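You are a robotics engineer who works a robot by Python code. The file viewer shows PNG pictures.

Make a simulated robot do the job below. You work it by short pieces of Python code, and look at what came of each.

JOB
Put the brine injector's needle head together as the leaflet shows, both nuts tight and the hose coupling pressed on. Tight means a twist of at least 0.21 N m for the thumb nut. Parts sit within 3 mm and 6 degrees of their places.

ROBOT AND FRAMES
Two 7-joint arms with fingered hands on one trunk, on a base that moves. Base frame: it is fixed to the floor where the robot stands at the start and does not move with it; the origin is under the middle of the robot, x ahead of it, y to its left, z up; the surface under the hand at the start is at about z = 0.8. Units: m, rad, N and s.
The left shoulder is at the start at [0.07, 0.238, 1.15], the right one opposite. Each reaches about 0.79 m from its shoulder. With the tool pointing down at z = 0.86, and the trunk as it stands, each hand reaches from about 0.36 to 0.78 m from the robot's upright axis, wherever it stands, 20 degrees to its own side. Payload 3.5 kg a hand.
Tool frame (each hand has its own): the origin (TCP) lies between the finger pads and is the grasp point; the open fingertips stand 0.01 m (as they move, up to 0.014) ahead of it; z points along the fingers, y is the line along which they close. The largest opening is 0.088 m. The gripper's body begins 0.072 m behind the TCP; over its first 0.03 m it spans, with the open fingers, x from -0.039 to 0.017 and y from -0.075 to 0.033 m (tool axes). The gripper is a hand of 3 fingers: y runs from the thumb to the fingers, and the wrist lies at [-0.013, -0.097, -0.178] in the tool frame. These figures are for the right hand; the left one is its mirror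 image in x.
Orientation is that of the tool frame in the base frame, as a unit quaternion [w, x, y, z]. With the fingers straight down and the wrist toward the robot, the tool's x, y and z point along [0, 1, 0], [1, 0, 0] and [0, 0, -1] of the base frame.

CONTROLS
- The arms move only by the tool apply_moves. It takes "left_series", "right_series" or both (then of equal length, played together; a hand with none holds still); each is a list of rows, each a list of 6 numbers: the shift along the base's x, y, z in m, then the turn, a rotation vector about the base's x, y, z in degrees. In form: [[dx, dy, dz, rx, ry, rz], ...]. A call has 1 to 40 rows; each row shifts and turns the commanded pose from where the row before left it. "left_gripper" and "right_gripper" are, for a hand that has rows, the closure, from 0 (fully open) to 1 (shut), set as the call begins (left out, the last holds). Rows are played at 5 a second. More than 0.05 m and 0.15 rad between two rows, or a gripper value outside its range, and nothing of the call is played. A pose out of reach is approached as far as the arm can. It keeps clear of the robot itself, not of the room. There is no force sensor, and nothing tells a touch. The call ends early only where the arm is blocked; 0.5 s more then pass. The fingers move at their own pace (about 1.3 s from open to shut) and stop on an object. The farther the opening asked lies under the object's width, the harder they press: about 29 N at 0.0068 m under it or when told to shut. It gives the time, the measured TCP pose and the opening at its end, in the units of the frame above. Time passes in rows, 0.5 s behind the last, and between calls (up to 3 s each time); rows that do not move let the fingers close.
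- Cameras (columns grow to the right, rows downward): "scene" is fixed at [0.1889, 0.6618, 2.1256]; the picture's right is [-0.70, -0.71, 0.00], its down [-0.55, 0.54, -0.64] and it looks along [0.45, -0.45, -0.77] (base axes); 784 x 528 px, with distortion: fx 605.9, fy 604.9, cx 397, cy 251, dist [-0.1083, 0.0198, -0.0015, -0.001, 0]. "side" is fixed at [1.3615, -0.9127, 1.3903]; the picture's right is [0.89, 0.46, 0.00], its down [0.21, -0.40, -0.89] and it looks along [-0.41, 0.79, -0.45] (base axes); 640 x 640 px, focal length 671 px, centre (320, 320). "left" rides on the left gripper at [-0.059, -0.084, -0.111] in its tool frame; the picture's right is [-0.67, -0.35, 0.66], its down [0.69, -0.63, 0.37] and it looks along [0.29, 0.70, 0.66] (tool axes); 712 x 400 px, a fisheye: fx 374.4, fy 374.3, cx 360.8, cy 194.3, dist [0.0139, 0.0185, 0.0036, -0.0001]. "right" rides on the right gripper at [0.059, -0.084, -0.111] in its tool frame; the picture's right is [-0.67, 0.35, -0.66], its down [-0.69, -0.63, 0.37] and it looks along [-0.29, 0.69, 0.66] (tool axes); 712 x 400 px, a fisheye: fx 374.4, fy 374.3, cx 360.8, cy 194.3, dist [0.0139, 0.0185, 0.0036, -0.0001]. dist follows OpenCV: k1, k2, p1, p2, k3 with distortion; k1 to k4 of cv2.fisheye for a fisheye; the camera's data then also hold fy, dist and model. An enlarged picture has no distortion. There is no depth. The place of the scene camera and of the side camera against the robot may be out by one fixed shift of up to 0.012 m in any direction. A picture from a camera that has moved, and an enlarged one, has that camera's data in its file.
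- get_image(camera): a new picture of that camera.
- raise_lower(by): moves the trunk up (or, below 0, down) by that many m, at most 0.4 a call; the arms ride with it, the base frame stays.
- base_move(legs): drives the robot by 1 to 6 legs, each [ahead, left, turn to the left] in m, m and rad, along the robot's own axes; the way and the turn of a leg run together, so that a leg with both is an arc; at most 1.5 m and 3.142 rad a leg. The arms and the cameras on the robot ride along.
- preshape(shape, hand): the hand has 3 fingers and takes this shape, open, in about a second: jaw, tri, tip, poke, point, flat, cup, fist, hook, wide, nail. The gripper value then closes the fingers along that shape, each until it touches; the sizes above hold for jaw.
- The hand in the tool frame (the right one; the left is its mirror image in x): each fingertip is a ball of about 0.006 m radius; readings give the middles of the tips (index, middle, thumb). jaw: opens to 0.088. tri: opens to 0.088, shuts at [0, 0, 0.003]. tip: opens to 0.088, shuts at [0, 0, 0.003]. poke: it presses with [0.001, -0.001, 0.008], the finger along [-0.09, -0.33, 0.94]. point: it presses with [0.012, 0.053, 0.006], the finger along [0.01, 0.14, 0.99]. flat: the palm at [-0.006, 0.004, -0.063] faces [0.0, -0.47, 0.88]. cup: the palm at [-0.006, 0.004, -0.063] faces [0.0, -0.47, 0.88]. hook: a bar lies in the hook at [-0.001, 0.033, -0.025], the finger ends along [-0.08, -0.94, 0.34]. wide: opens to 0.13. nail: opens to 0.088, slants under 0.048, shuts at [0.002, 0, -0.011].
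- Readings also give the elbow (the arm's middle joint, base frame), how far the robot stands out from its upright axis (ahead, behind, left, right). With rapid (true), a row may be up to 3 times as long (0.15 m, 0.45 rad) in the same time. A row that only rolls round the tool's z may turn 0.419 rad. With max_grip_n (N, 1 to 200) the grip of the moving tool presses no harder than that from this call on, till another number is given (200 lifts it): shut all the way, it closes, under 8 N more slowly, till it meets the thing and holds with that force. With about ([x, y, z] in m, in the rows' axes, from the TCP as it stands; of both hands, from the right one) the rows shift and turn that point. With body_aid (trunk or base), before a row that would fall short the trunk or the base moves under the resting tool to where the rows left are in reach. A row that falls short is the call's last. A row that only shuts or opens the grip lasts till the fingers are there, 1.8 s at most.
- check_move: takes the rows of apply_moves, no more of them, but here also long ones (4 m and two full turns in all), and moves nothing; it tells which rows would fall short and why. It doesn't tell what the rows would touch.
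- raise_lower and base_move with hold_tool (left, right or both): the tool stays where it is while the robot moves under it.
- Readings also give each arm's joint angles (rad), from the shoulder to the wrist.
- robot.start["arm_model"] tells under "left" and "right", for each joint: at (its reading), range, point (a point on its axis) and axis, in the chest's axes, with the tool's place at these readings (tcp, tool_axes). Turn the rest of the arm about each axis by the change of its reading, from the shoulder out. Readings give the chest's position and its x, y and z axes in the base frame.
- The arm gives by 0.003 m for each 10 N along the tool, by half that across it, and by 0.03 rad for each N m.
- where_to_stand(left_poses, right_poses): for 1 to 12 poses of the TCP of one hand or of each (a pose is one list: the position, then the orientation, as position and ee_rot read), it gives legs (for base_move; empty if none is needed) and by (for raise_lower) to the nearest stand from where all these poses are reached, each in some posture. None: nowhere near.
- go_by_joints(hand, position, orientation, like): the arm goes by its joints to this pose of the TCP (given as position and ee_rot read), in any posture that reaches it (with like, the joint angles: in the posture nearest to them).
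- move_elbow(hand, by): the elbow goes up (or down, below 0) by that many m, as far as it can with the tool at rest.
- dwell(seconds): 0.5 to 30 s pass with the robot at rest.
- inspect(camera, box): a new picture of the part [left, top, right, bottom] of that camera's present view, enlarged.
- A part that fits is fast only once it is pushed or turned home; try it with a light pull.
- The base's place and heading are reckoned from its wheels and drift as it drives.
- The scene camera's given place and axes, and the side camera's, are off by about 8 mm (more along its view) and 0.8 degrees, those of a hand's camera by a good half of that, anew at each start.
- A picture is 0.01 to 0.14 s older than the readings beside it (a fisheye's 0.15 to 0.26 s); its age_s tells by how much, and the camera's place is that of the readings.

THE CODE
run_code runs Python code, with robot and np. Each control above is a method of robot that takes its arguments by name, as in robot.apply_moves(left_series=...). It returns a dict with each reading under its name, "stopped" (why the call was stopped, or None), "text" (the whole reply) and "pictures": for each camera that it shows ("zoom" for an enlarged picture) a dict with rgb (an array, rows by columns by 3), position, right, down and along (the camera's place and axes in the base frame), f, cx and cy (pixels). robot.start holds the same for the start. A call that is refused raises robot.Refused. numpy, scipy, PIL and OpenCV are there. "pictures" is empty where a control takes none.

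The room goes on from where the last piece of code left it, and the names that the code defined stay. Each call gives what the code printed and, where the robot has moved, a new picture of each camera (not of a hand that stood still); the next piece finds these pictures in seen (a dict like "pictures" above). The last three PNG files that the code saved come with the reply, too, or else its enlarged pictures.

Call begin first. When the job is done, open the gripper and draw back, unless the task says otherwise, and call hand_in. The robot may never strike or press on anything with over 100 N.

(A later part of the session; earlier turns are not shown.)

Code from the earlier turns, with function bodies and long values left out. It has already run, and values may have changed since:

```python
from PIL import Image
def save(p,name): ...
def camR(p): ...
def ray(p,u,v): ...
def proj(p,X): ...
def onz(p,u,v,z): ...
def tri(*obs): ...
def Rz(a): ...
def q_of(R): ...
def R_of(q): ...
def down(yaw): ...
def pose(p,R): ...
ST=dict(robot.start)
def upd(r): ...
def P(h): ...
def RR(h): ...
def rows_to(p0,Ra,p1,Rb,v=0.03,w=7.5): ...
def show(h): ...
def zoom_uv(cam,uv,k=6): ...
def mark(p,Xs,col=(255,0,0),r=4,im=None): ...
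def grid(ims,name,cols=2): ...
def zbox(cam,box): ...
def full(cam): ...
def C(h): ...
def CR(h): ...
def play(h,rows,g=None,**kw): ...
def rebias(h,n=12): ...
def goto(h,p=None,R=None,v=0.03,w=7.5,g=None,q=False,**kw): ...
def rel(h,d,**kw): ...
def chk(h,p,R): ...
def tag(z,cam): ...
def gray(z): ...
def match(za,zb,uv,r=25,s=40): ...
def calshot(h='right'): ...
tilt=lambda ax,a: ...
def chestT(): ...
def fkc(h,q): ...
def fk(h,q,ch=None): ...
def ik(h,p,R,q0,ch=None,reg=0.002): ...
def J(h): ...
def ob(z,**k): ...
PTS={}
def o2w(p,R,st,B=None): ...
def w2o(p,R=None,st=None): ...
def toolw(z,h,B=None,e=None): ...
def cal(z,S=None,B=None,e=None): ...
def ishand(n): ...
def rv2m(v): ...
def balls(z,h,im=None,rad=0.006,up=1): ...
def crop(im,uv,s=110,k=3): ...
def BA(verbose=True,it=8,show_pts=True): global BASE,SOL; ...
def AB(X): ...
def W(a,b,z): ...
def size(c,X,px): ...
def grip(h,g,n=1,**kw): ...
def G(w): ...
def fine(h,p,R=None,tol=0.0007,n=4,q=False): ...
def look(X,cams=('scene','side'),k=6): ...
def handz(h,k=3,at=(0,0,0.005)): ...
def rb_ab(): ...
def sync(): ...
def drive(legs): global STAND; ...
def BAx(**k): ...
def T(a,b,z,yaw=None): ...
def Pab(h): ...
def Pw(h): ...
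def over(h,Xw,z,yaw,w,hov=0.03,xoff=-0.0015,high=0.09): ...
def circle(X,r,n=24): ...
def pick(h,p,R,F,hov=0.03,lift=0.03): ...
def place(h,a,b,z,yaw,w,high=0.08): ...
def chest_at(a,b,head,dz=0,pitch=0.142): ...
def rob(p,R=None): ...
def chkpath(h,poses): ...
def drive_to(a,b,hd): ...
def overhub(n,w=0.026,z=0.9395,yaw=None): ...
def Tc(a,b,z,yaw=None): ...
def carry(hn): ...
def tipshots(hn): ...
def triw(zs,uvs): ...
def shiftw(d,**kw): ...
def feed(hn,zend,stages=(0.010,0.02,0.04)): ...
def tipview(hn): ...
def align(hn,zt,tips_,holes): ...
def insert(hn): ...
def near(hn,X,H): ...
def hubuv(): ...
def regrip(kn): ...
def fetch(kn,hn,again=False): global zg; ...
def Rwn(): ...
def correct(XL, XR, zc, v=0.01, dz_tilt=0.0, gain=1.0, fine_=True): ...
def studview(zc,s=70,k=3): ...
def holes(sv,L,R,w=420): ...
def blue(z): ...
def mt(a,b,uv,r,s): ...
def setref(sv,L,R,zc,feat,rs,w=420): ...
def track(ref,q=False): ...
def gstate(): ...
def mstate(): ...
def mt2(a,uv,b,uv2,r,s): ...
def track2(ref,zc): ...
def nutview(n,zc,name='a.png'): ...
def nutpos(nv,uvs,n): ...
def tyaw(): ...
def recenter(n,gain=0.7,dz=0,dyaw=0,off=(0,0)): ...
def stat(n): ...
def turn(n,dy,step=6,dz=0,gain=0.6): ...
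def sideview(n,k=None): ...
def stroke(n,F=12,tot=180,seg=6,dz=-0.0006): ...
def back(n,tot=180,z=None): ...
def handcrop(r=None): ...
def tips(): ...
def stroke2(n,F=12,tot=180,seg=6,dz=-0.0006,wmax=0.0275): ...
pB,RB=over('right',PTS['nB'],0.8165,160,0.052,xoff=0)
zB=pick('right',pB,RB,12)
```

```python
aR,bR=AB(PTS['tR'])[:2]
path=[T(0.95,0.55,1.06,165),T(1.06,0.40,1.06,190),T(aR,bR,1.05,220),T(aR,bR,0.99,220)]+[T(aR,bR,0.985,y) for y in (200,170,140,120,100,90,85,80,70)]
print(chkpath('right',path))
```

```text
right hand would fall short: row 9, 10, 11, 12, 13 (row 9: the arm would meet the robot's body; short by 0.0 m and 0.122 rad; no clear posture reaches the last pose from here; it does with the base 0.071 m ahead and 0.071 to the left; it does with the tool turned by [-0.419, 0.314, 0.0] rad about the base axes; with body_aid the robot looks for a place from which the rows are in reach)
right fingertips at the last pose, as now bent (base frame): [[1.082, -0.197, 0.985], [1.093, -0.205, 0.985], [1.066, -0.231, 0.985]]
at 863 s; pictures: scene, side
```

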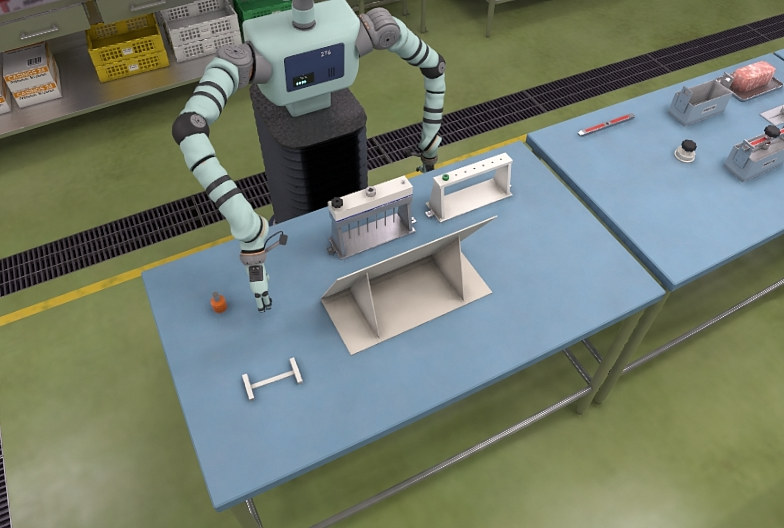

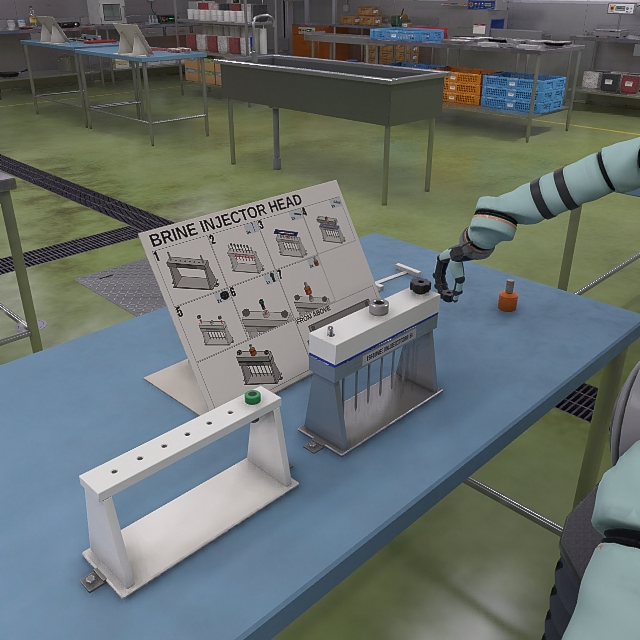

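```python
path=[T(0.95,0.55,1.06,165),T(1.06,0.40,1.06,190),T(aR,bR,1.05,220),T(aR,bR,0.99,225)]+[T(aR,bR,0.985,y) for y in (200,170,140,125,115,110)]
print(chkpath('right',path))
goto('right',*path[0],v=0.02,q=True);goto('right',*path[1],v=0.02,q=True);goto('right',*path[2],v=0.02,q=True)
p,R=T(aR,bR,1.003,220)
goto('right',p,R,v=0.01);fine('right',p,R);stat('tR')
nv=nutview('tR',1.006)
```

```text
every row is in reach
right fingertips at the last pose, as now bent (base frame): [[1.07, -0.198, 0.985], [1.084, -0.197, 0.985], [1.079, -0.235, 0.985]]
right at [ 1.0793 -0.2133  1.0043] err mm [3.1 1.7 1.3] deg [-0.32 -0.07  0.78] w 0.0225
fine right [0.5 0.6 0. ] iters 3
yaw 220.0 off [ 0.3  0.7 21.5] P-C [2.6 2.2 2. ] rot [-0.1  0.2  0.6] w 0.0225
at 876 s; pictures: scene, right, side, a.png
```

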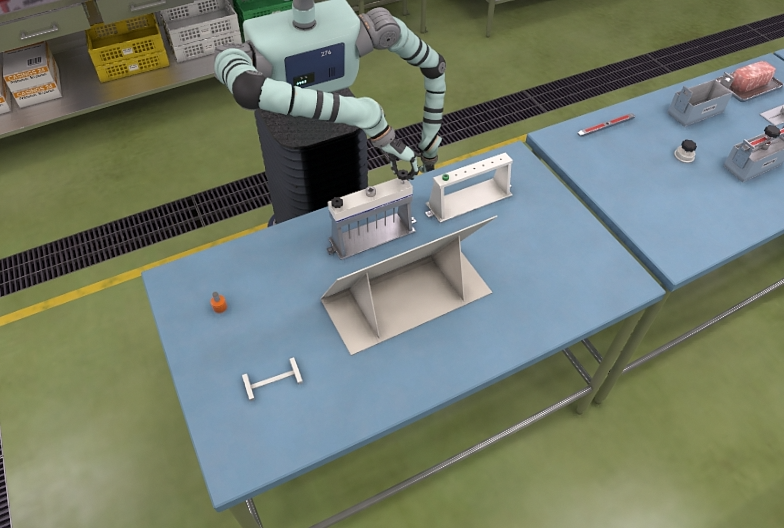

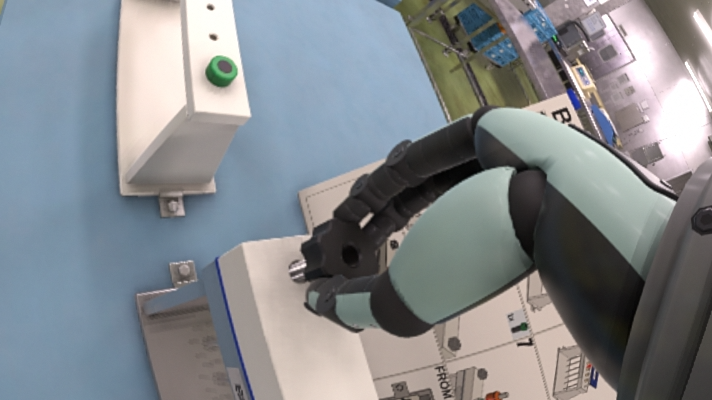

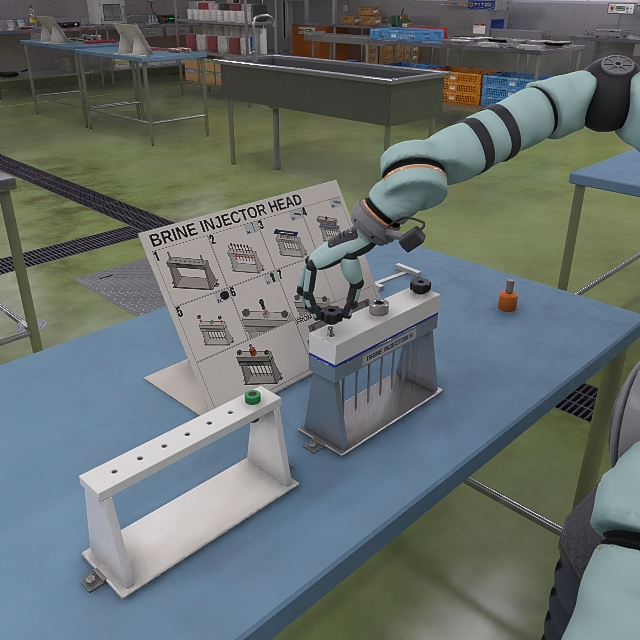

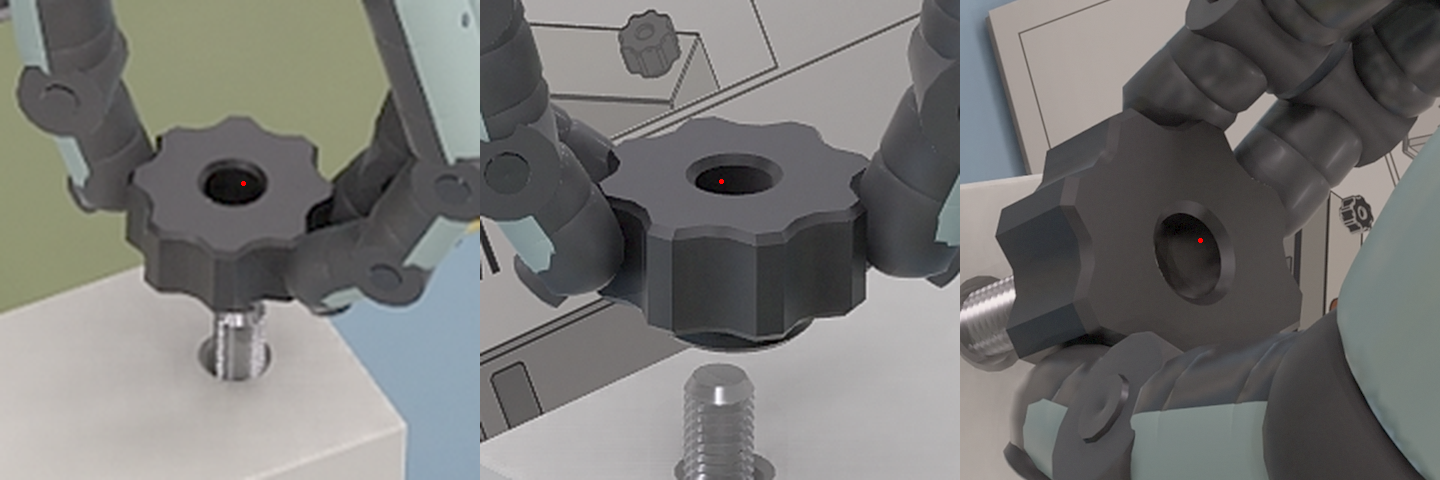

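```python
X=nutpos(nv,[(233,182),(735,174),(1194,252)],'tR')
d=PTS['tR']-X; d[2]=-0.004
sr=np.array(cal(nv[1])['right']) if isinstance(cal(nv[1]),dict) else None
print(sr)
d[:2]+=-0.0006*np.array([0.89,0.46])
shiftw(d,v=0.004); play('right',[[0]*6]); stat('tR')
nv=nutview('tR',1.002)
```

```text
rel to stud top mm [ 1.   1.3 24.8] [0.0003, 0.0005, 0.0005] in tool [-0.1 -0.9 -3.3]
[0.8904 0.4553 0.0008]
yaw 220.0 off [-1.  -1.7 16.9] P-C [2.5 1.6 1.4] rot [-0.1  0.2  0.6] w 0.0225
at 877 s; pictures: scene, right, side, a.png
```

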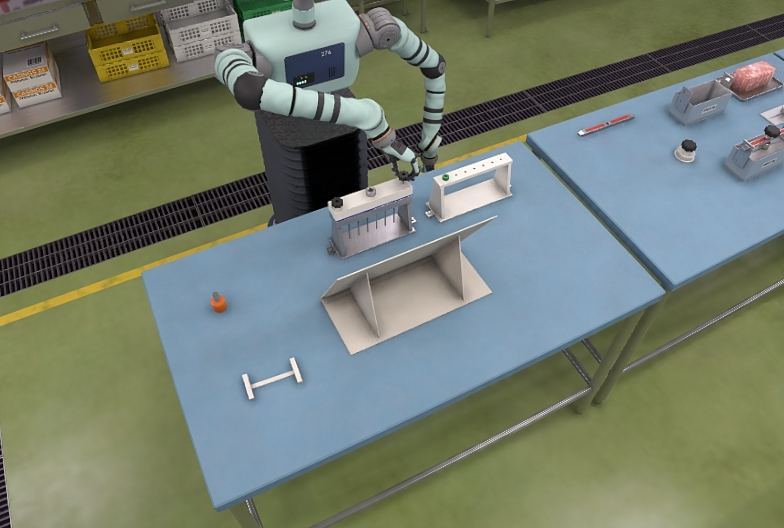

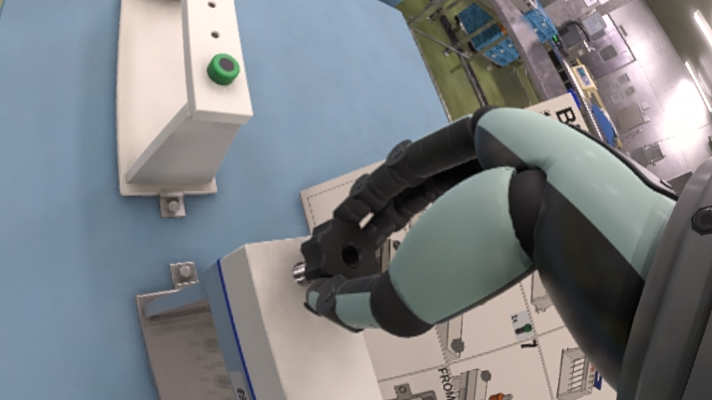

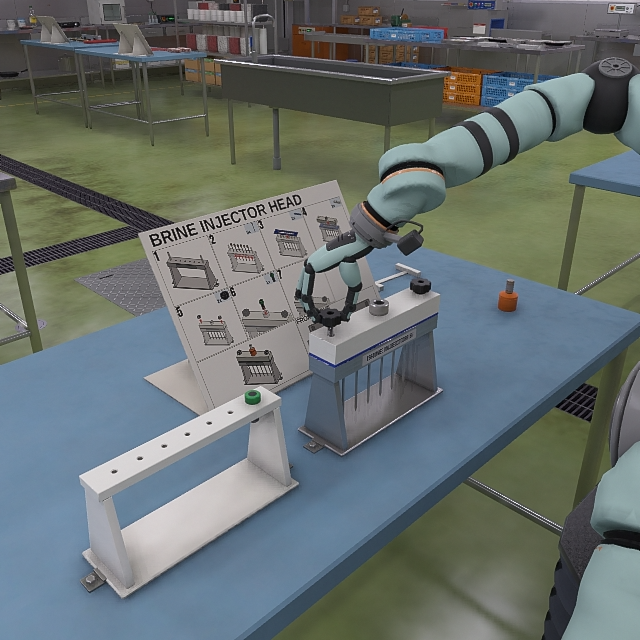

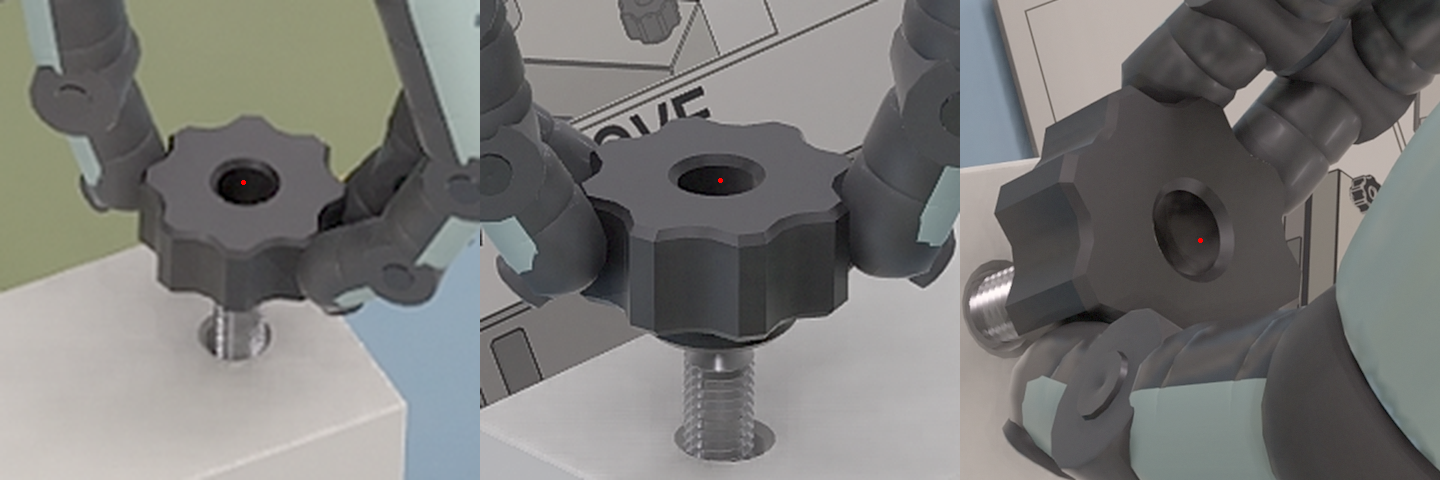

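```python
PTS['tRx']=PTS['tR']+(W(-0.0005,-0.0009,0)-W(0,0,0))
for i in range(4):
    dd=recenter('tRx',0.5,dz=-0.0014)
    play('right',[list(dd)+[0,0,0],[0]*6]); stat('tR')
nv=nutview('tR',0.996)
```

```text
yaw 220.0 off [-1.4 -0.3 16.3] P-C [2.2 2.6 2.2] rot [-0.1  0.2  0.6] w 0.0225
yaw 220.0 off [-0.5 -1.9 15.5] P-C [2.2 1.3 2.8] rot [-0.1  0.2  0.6] w 0.0225
yaw 220.0 off [-1.  -0.8 14.6] P-C [1.9 2.1 3.3] rot [-0.1  0.2  0.6] w 0.0225
yaw 220.0 off [-0.   0.1 12.1] P-C [2.9 2.7 2.2] rot [-0.3  0.2  0.6] w 0.0225
at 879 s; pictures: scene, right, side, a.png
```

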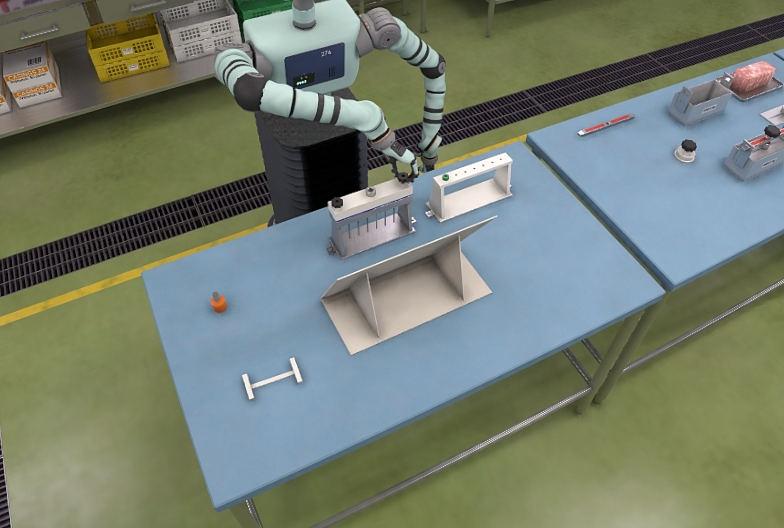

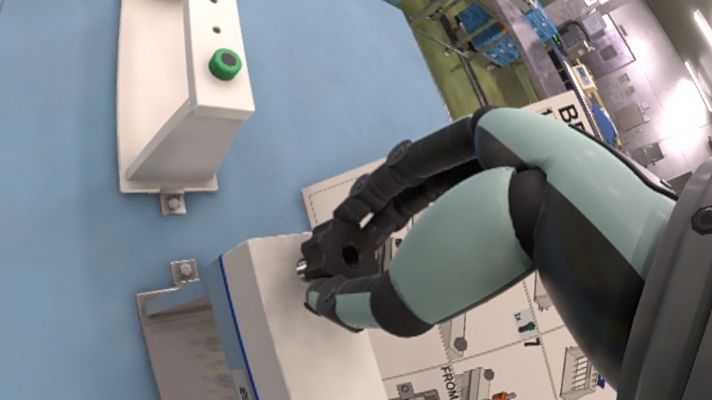

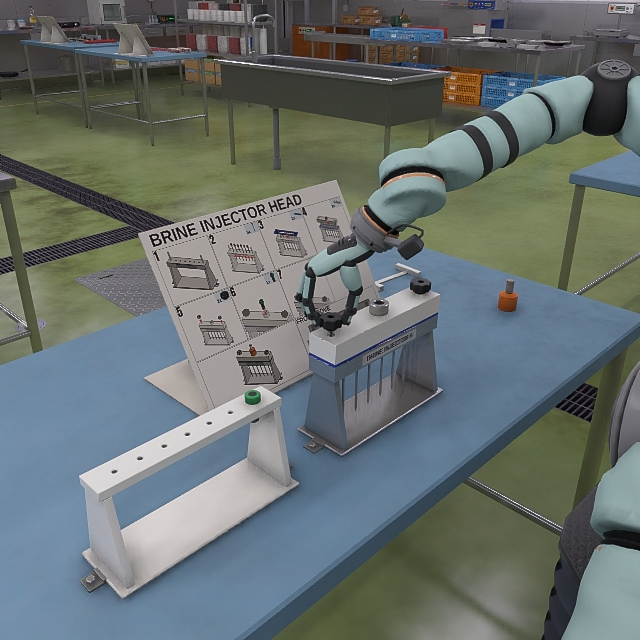

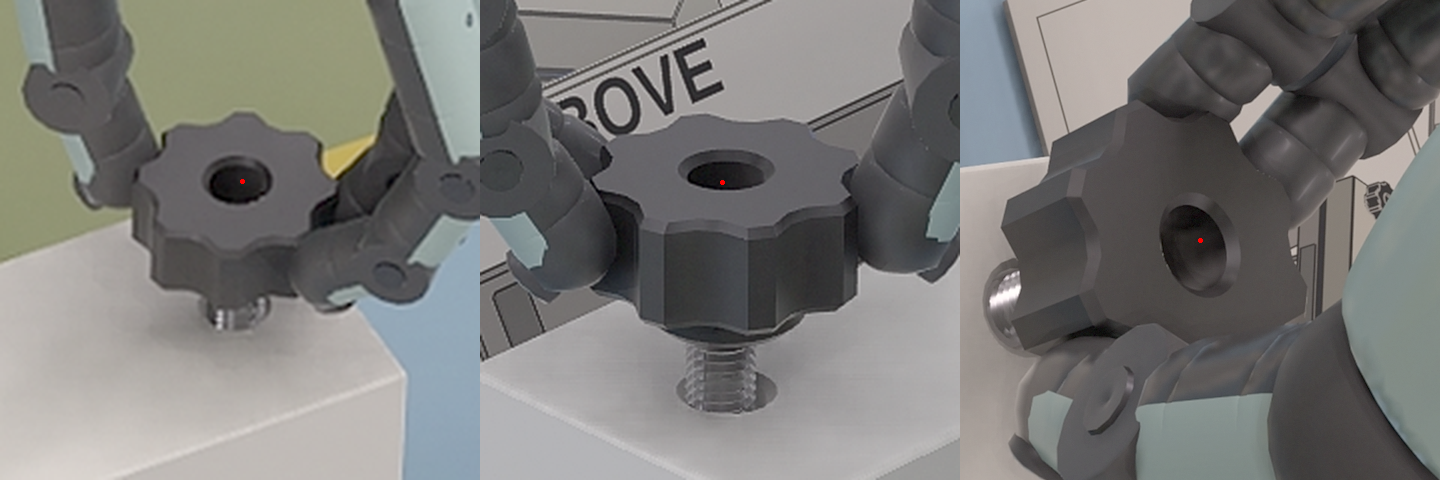

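```python
for i in range(3):
    dd=recenter('tRx',0.4,dz=-0.0013)
    play('right',[list(dd)+[0,0,0],[0]*6]); stat('tR')
s0=sideview('tR')
for i in range(4):
    r=turn('tR',-26,dz=-0.0003,gain=0.4)
    if r.get('bad'): break
grid([s0,sideview('tR')],'b.png',2)
nv=nutview('tR',0.993)
```

```text
yaw 220.0 off [-0.4  0.3 11.5] P-C [2.9 3.3 2.9] rot [-0.1  0.2  0.6] w 0.0225
yaw 220.0 off [-0.7 -1.8  9.9] P-C [2.2 1.9 2.6] rot [-0.3  0.2  0.6] w 0.0225
yaw 220.0 off [-1.4 -0.7  8.8] P-C [1.7 2.8 2.8] rot [-0.3  0.2  0.6] w 0.0226
yaw 193.9 off [-1.1 -0.7  8.7] P-C [1.3 2.6 3. ] rot [-0.4  0.1  0.5] w 0.0227
yaw 168.0 off [ 0.  -0.   7.2] P-C [2.1 2.8 1.8] rot [0.2 0.3 0.5] w 0.0227
yaw 142.2 off [0.3 0.5 7.7] P-C [2.5 3.2 2.6] rot [0.1 0.  0.7] w 0.0225
yaw 116.5 off [-0.   0.2  7.3] P-C [2.2 3.1 2.5] rot [0.3 0.  1.1] w 0.0229
at 887 s; pictures: scene, right, side, b.png, a.png
```

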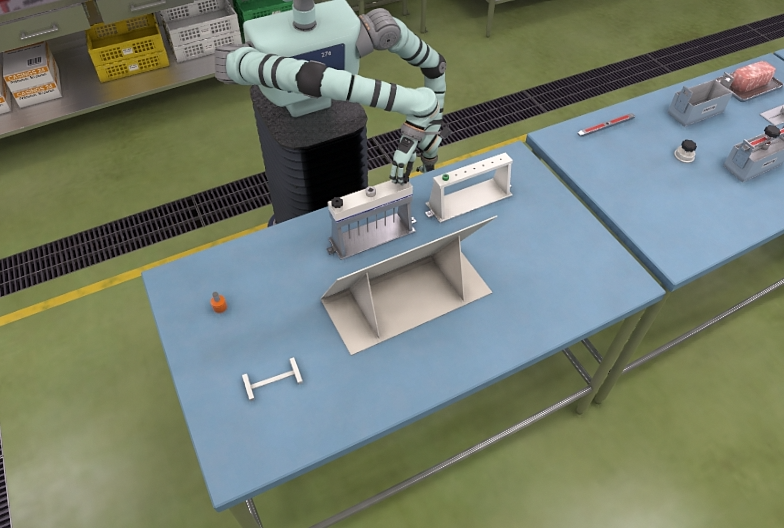

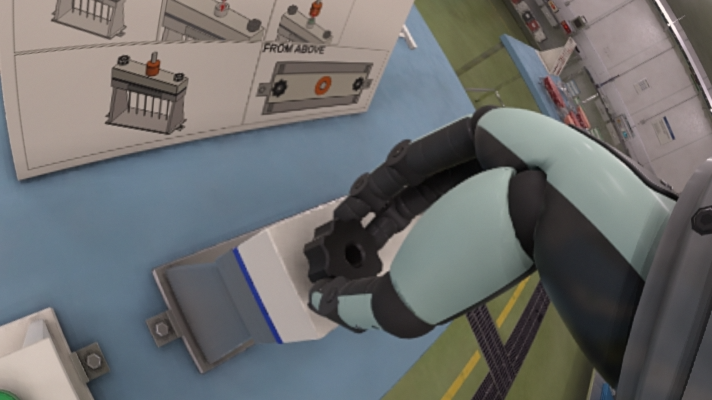

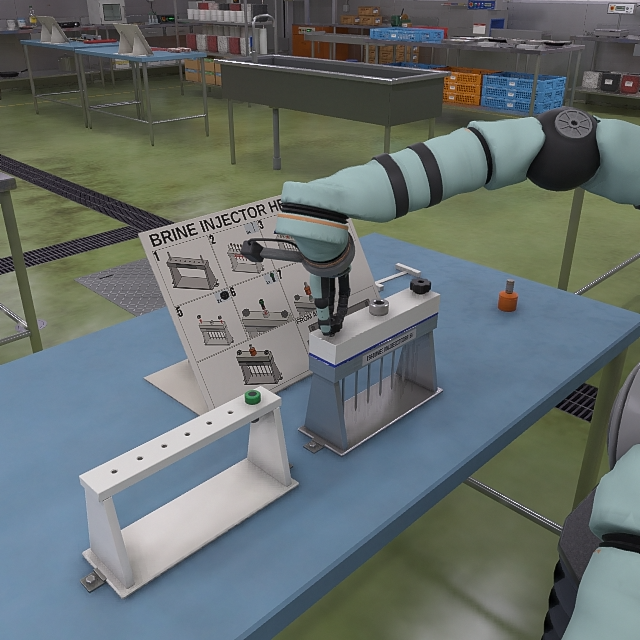

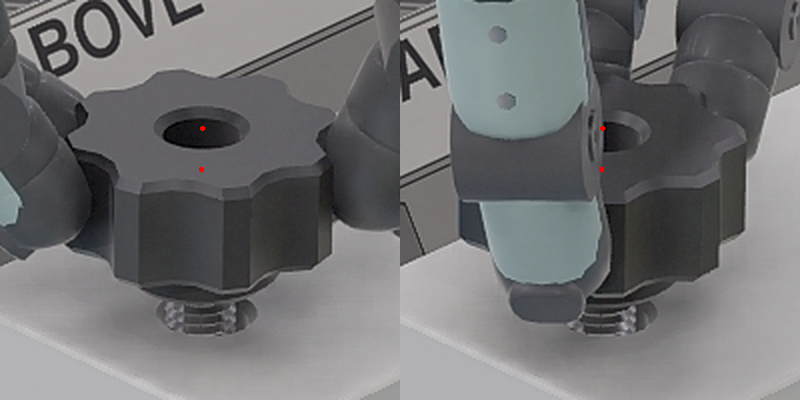

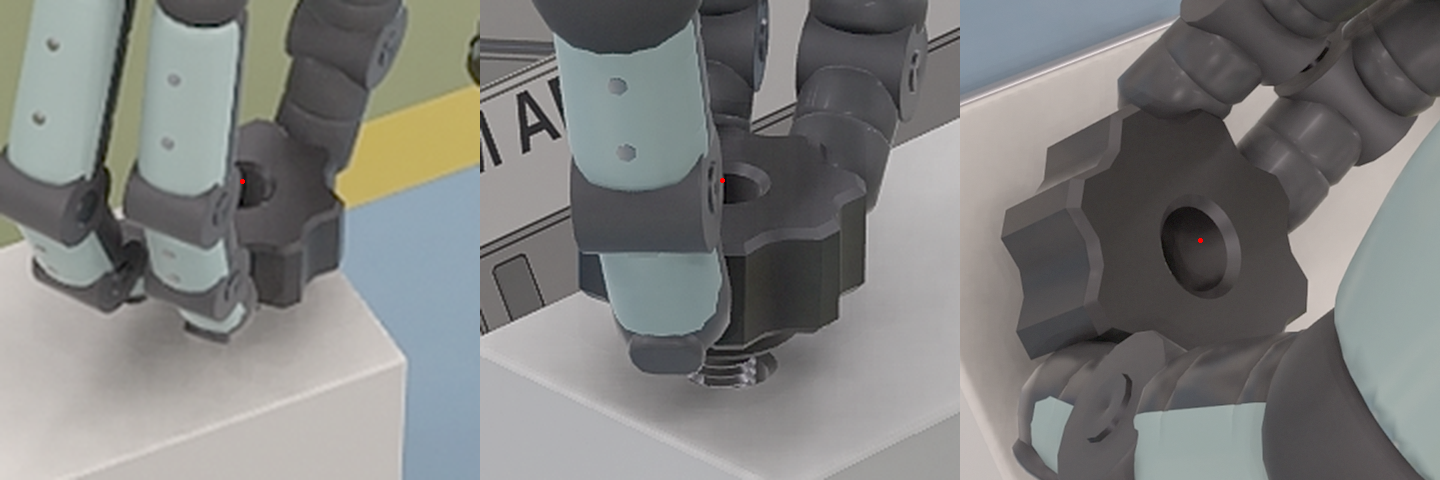

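```python
def back2(n,y0,z):
    grip('right',G(0.052),1)
    tot=y0-tyaw()
    for i in range(2):
        r=turn(n,tot/2,step=8,gain=0.8,dz=(z-Pw('right')[2])*0.7)
        if r.get('bad'): return False
    e=Pw('right')-np.r_[PTS[n][:2],z]
    if np.abs(e).max()>0.0013:
        play('right',[list(recenter(n,0.7,dz=-e[2]*0.7))+[0,0,0],[0]*6]); stat(n)
    return True
ims=[]; zt=0.9927
for i in range(5):
    if not back2('tR',220,zt-0.004): break
    ims.append(sideview('tR'))
    if not stroke('tR',tot=104,seg=3,dz=-0.00036): break
    zt-=0.00036
back2('tR',220,zt-0.004); ims.append(sideview('tR'))
grid(ims,'a.png',3)
```

```text
right g 0.40909090909090906 w 0.0511 [[0.0072, 0.0318, 0.0037], [-0.0072, 0.0326, 0.0038], [0.0006, -0.0328, 0.0024]]
yaw 167.9 off [1.4 1.6 6.9] P-C [3.7 2.4 2.3] rot [0.1 0.2 0.7] w 0.0513
yaw 219.8 off [-0.6  1.8  6.2] P-C [3.3 4.  1.4] rot [-0.3  0.2  0.9] w 0.0513
yaw 219.8 off [-0.3 -0.4  6.7] P-C [2.9 3.1 1.2] rot [-0.3  0.1  0.9] w 0.0513
right g 1.0 w 0.025 [[0.0068, 0.0167, 0.0031], [-0.0082, 0.0163, 0.003], [-0.0011, -0.0216, 0.0026]]
yaw 219.8 off [-0.6 -0.4  6.4] P-C [2.6 3.2 0.9] rot [-0.3  0.1  0.9] w 0.025
yaw 185.1 off [-0.4 -0.1  6.8] P-C [2.6 3.3 1.4] rot [-0.2 -0.   0.8] w 0.0231
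yaw 150.0 off [ 0.1 -0.7  7.3] P-C [2.8 2.6 2. ] rot [0.1 0.  0.4] w 0.0232
yaw 115.3 off [ 0.5 -0.8  7.5] P-C [3.  2.1 2.3] rot [0.2 0.3 0.3] w 0.0228
right g 0.40909090909090906 w 0.0526 [[0.0079, 0.0321, 0.0042], [-0.0081, 0.0323, 0.0031], [0.0001, -0.0331, 0.0022]]
yaw 168.0 off [-0.9 -0.6  7.5] P-C [0.4 2.3 3. ] rot [0.1 0.  0.7] w 0.0526
yaw 220.5 off [1.2 0.1 5. ] P-C [1.8 2.1 1. ] rot [-0.1  0.4  0.8] w 0.0526
yaw 220.4 off [0.2 0.2 7.1] P-C [1.7 2.3 1.8] rot [-0.2  0.4  0.7] w 0.0526
right g 1.0 w 0.0244 [[0.0079, 0.0179, 0.0042], [-0.0064, 0.0161, 0.0039], [-0.0006, -0.0203, 0.0023]]
yaw 220.2 off [-0.   0.2  6.9] P-C [1.4 2.3 1.6] rot [-0.2  0.4  0.5] w 0.0244
yaw 185.6 off [0.4 0.3 6.9] P-C [2.  2.4 1.7] rot [0.  0.4 0.6] w 0.023
yaw 150.9 off [0.4 0.4 7.8] P-C [2.2 2.6 2.7] rot [ 0.  -0.1  0.6] w 0.0233
yaw 116.4 off [1.1 0.5 5.4] P-C [3.1 2.6 0.4] rot [ 0.4 -0.1  0.7] w 0.0236
right g 0.40909090909090906 w 0.0509 [[0.0078, 0.0319, 0.0047], [-0.008, 0.0322, 0.0028], [-0.0001, -0.0323, 0.0014]]
yaw 167.9 off [-0.4  0.4  8.8] P-C [2.  2.6 3.8] rot [0.3 0.4 0.5] w 0.0512
yaw 219.8 off [ 0.3 -1.6  6. ] P-C [1.9 0.9 2.7] rot [0.1 0.1 0.6] w 0.0512
yaw 219.6 off [-1.1  0.4  5.7] P-C [1. 2. 2.] rot [ 0.  -0.   0.5] w 0.0512
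right g 1.0 w 0.0257 [[0.007, 0.0187, 0.0029], [-0.0085, 0.0161, 0.0031], [0.0002, -0.0202, 0.0024]]
yaw 219.6 off [-0.8  0.3  5.5] P-C [1.3 1.9 1.8] rot [ 0.  -0.   0.5] w 0.0257
yaw 184.8 off [-0.7  0.5  5.6] P-C [1.2 2.2 2. ] rot [-0.3  0.1  0.3] w 0.0244
yaw 150.3 off [0.5 0.3 5.3] P-C [2.1 2.  1.9] rot [-0.1  0.1  0.5] w 0.0235
yaw 115.5 off [1.1 1.5 7.6] P-C [3.2 3.1 4.3] rot [-0.3  0.1  0.3] w 0.0238
right g 0.40909090909090906 w 0.0507 [[0.007, 0.0308, 0.0029], [-0.0077, 0.0323, 0.0038], [0.0001, -0.0325, 0.0032]]
yaw 167.7 off [1.  0.7 6.3] P-C [1.5 2.8 3.2] rot [0.2 0.3 0.4] w 0.051
yaw 220.2 off [-0.5  0.7  6.3] P-C [1.  3.6 3.3] rot [-0.3  0.3  0.6] w 0.051
right g 1.0 w 0.0264 [[0.0073, 0.0183, 0.0024], [-0.007, 0.0172, 0.0038], [-0.0005, -0.0204, 0.0021]]
yaw 220.2 off [-0.5  0.6  6. ] P-C [1.  3.4 3. ] rot [-0.4  0.3  0.6] w 0.0264
yaw 185.7 off [-0.   0.9  6.1] P-C [1.4 3.9 3.2] rot [-0.2  0.3  0.8] w 0.0252
yaw 150.8 off [0.8 0.1 6.9] P-C [2.1 3.2 4.1] rot [-0.   0.1  0.6] w 0.0243
yaw 115.9 off [ 0.6 -0.5  6.7] P-C [2.  2.7 4.1] rot [ 0.1 -0.   0.4] w 0.0243
right g 0.40909090909090906 w 0.0506 [[0.007, 0.0327, 0.0037], [-0.0067, 0.0308, 0.0031], [0.0002, -0.0322, 0.0022]]
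yaw 167.9 off [0.4 0.1 5.7] P-C [1.6 3.1 2.8] rot [0.5 0.3 0.3] w 0.0509
yaw 220.1 off [-1.8 -1.   6.8] P-C [-0.5  2.7  3.9] rot [-0.1  0.2  0.6] w 0.0509
yaw 220.0 off [ 2.8 -0.6  5.7] P-C [2.6 1.5 3.5] rot [-0.1  0.2  0.4] w 0.0509
right g 1.0 w 0.0266 [[0.0083, 0.0174, 0.0023], [-0.0072, 0.0183, 0.0022], [0.0003, -0.0189, 0.0026]]
yaw 220.0 off [ 2.2 -0.5  5.5] P-C [2.1 1.7 3.3] rot [-0.1  0.2  0.4] w 0.0266
yaw 185.1 off [ 1.6 -0.2  5.2] P-C [2.4 1.8 3.1] rot [0.1 0.2 0.2] w 0.0242
yaw 150.8 off [ 1.  -0.3  5.8] P-C [2.4 1.6 3.8] rot [-0.1 -0.   0.7] w 0.0232
yaw 116.1 off [ 1.  -0.4  5.4] P-C [2.7 1.3 3.6] rot [0.3 0.2 0.5] w 0.0239
right g 0.40909090909090906 w 0.0507 [[0.0063, 0.0314, 0.0037], [-0.0063, 0.032, 0.0029], [0.0005, -0.0319, 0.0017]]
yaw 168.0 off [-0.6  1.9  6.4] P-C [1.4 3.3 3.9] rot [0.1 0.  0.6] w 0.0511
yaw 219.8 off [ 1.1 -0.4  4.8] P-C [2.3 2.2 3. ] rot [-0.   0.5  0.5] w 0.0511
at 952 s; pictures: scene, right, side, a.png
```

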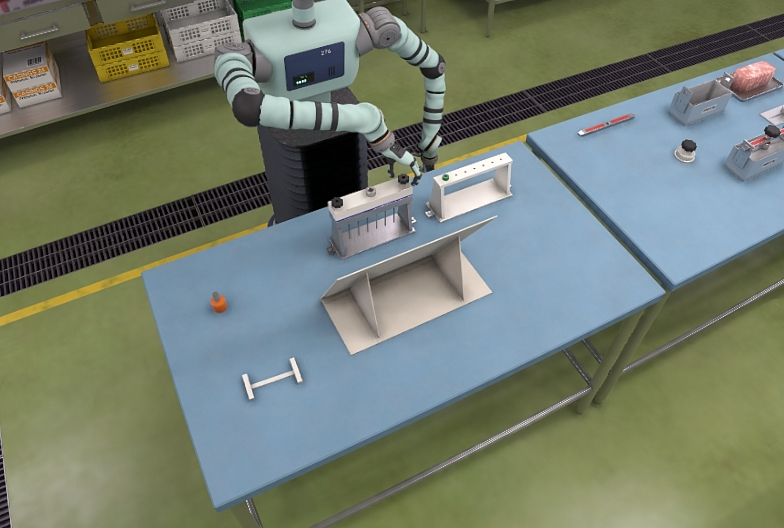

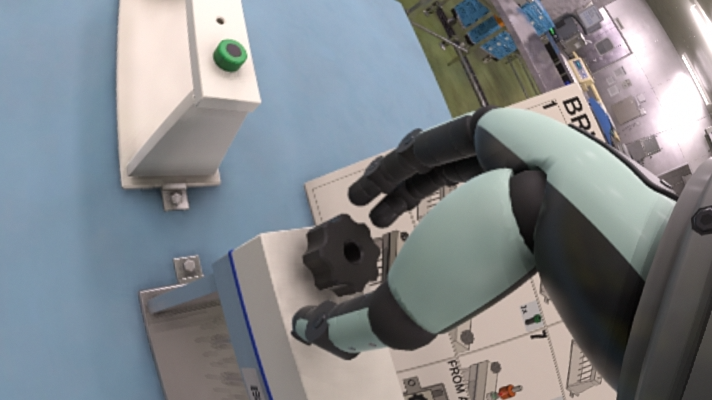

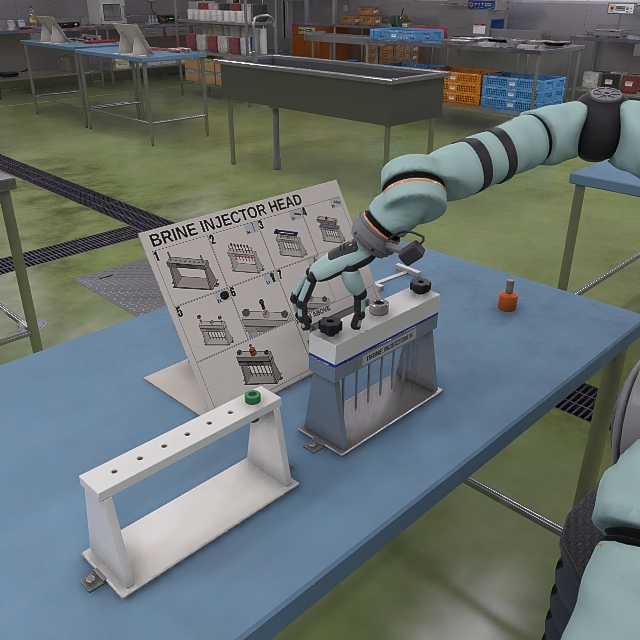

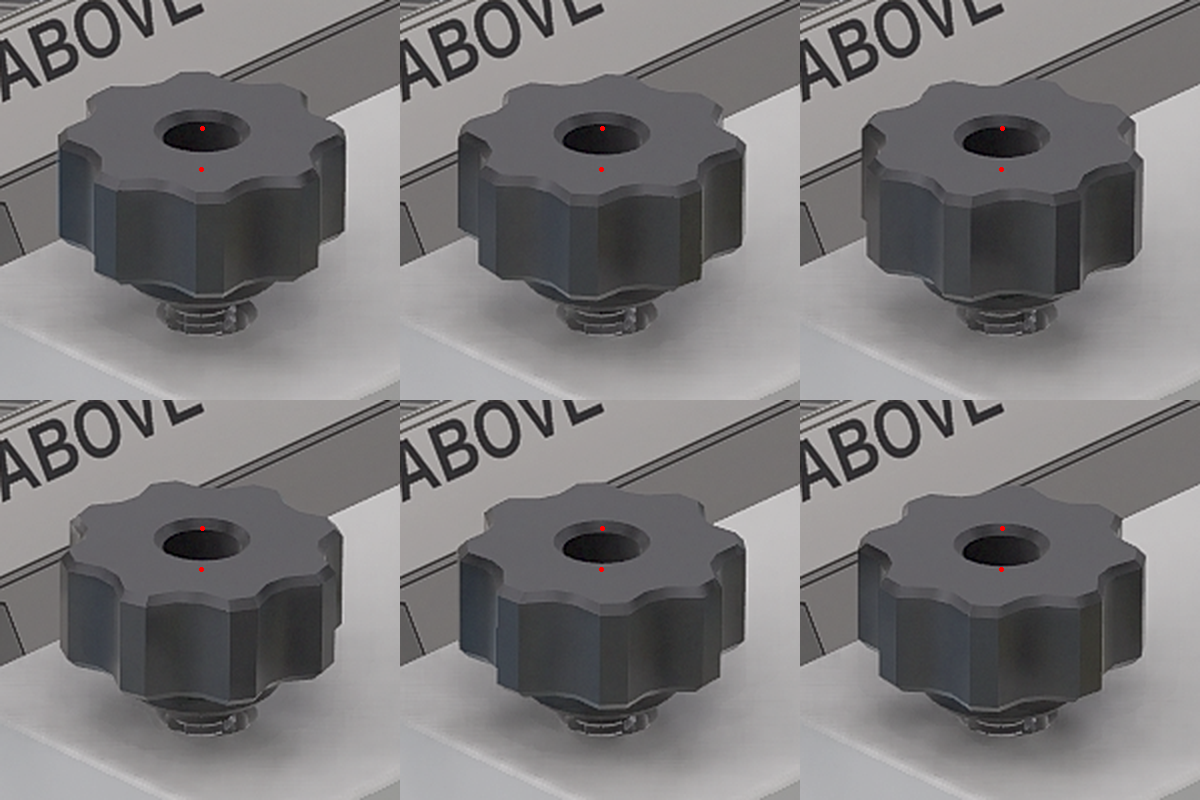

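```python
import io,contextlib
ims=[]; zt=0.9909
for i in range(6):
    buf=io.StringIO()
    with contextlib.redirect_stdout(buf):
        ok=stroke('tR',tot=104,seg=3,dz=-0.00036); w=ST['right_width']; tp=tips()
        zt-=0.00036
        ok=ok and back2('tR',220,zt-0.0042)
    print(i,ok,w,tp,np.round(Pab('right'),4))
    if not ok: print(buf.getvalue()); break
    ims.append(sideview('tR'))
grid(ims,'a.png',3)
```

```text
0 True 0.0247 [[8.8, 16.6], [-8.5, 17.0], [-0.2, -19.6]] [1.0403 0.1154 0.9867]
1 True 0.0223 [[6.5, 16.5], [-6.8, 16.0], [-0.4, -20.9]] [1.042  0.1156 0.9861]
2 True 0.0246 [[6.7, 18.1], [-8.0, 17.5], [0.2, -19.7]] [1.0406 0.1168 0.986 ]
3 True 0.026 [[7.2, 17.8], [-7.3, 18.1], [-2.4, -18.7]] [1.0402 0.1151 0.984 ]
4 True 0.0216 [[8.0, 16.3], [-7.2, 16.6], [-1.7, -20.5]] [1.0416 0.1156 0.9859]
5 True 0.0249 [[7.9, 18.4], [-8.6, 19.0], [0.5, -20.0]] [1.0411 0.1161 0.9847]
at 1023 s; pictures: scene, side, a.png
```

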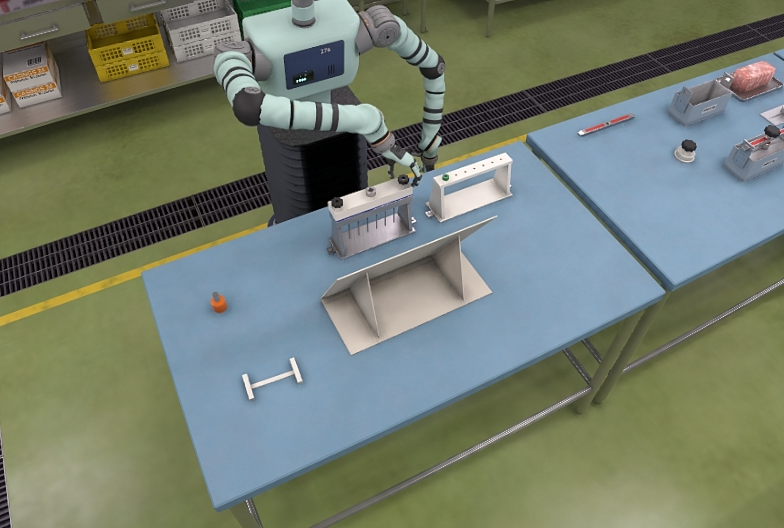

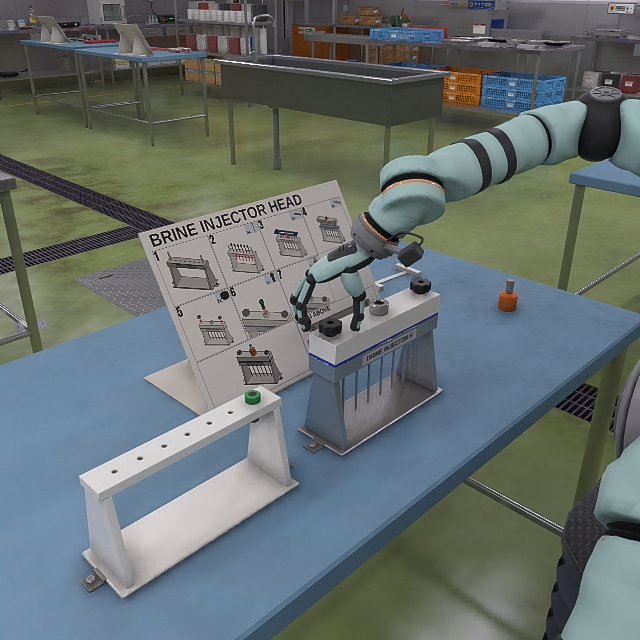

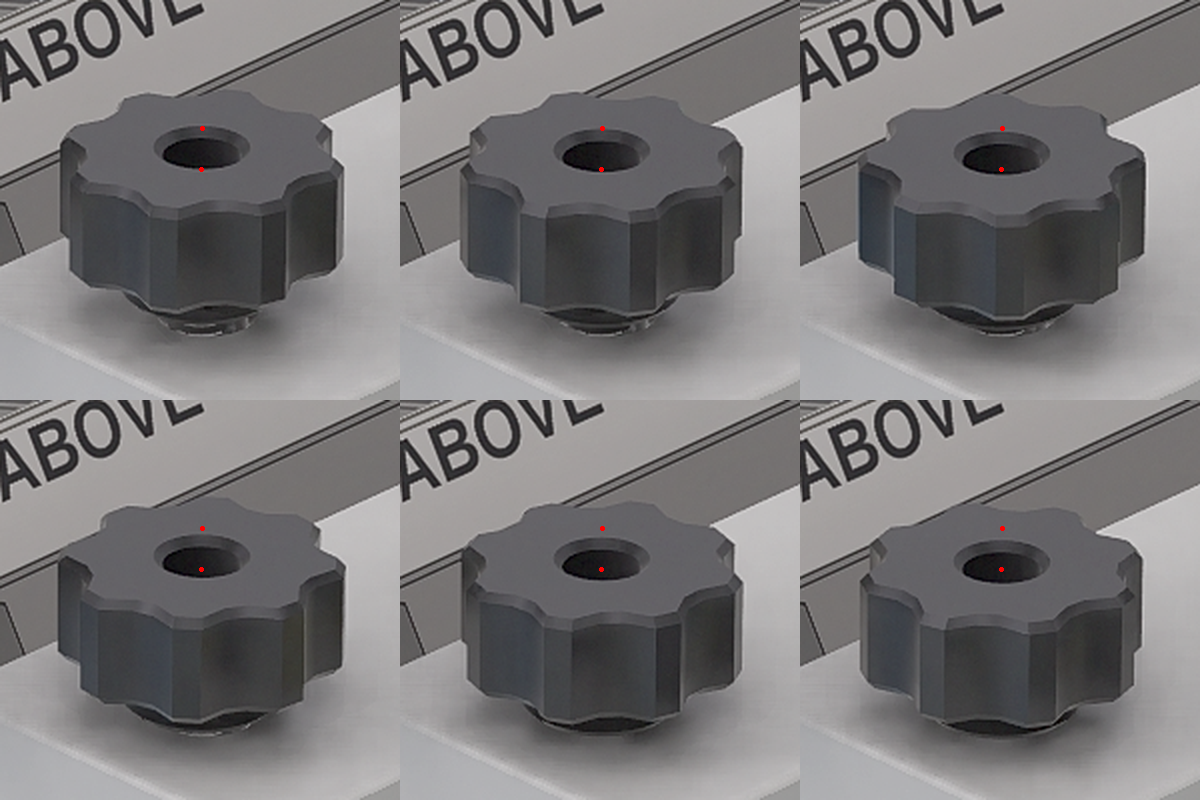

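```python
def topview(n,zc,cam='side',res=0.0001,half=0.02,z=None):
    z=look(np.r_[PTS[n][:2],zc],(cam,))[0] if z is None else z
    c=cal(z); g=np.arange(-half,half,res); A,B=np.meshgrid(g,-g)
    Xs=np.c_[PTS[n][0]+A.ravel(),PTS[n][1]+B.ravel(),np.full(A.size,zc)]
    d=Xs-np.array(c['position']); u=c['cx']+c['f']*(d@c['right'])/(d@c['along']); v=c['cy']+c['f']*(d@c['down'])/(d@c['along'])
    import cv2
    im=cv2.remap(np.asarray(z['rgb']).astype('float32'),u.reshape(A.shape).astype('float32'),v.reshape(A.shape).astype('float32'),cv2.INTER_CUBIC)
    return Image.fromarray(np.clip(255*(np.clip(im,0,255)/255)**0.6,0,255).astype('uint8'))
ims=[topview('tR',0.9889)]; zt=0.9889; sv=[sideview('tR')]
for i in range(2):
    buf=io.StringIO()
    with contextlib.redirect_stdout(buf):
        ok=stroke('tR',tot=104,seg=3,dz=-0.00036); w=ST['right_width']; tp=tips()
        zt-=0.00036
        ok=ok and back2('tR',220,zt-0.0045)
    print(i,ok,w,tp,np.round(Pab('right'),4))
    if not ok: print(buf.getvalue()); break
    ims.append(topview('tR',zt)); sv.append(sideview('tR'))
grid(ims+sv,'a.png',3)
```

```text
0 True 0.0239 [[7.0, 16.6], [-8.0, 16.8], [-0.4, -20.1]] [1.0415 0.115  0.9852]
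1 True 0.0232 [[8.5, 16.3], [-6.5, 16.9], [0.0, -19.7]] [1.041  0.1155 0.9841]
at 1047 s; pictures: scene, side, a.png
```

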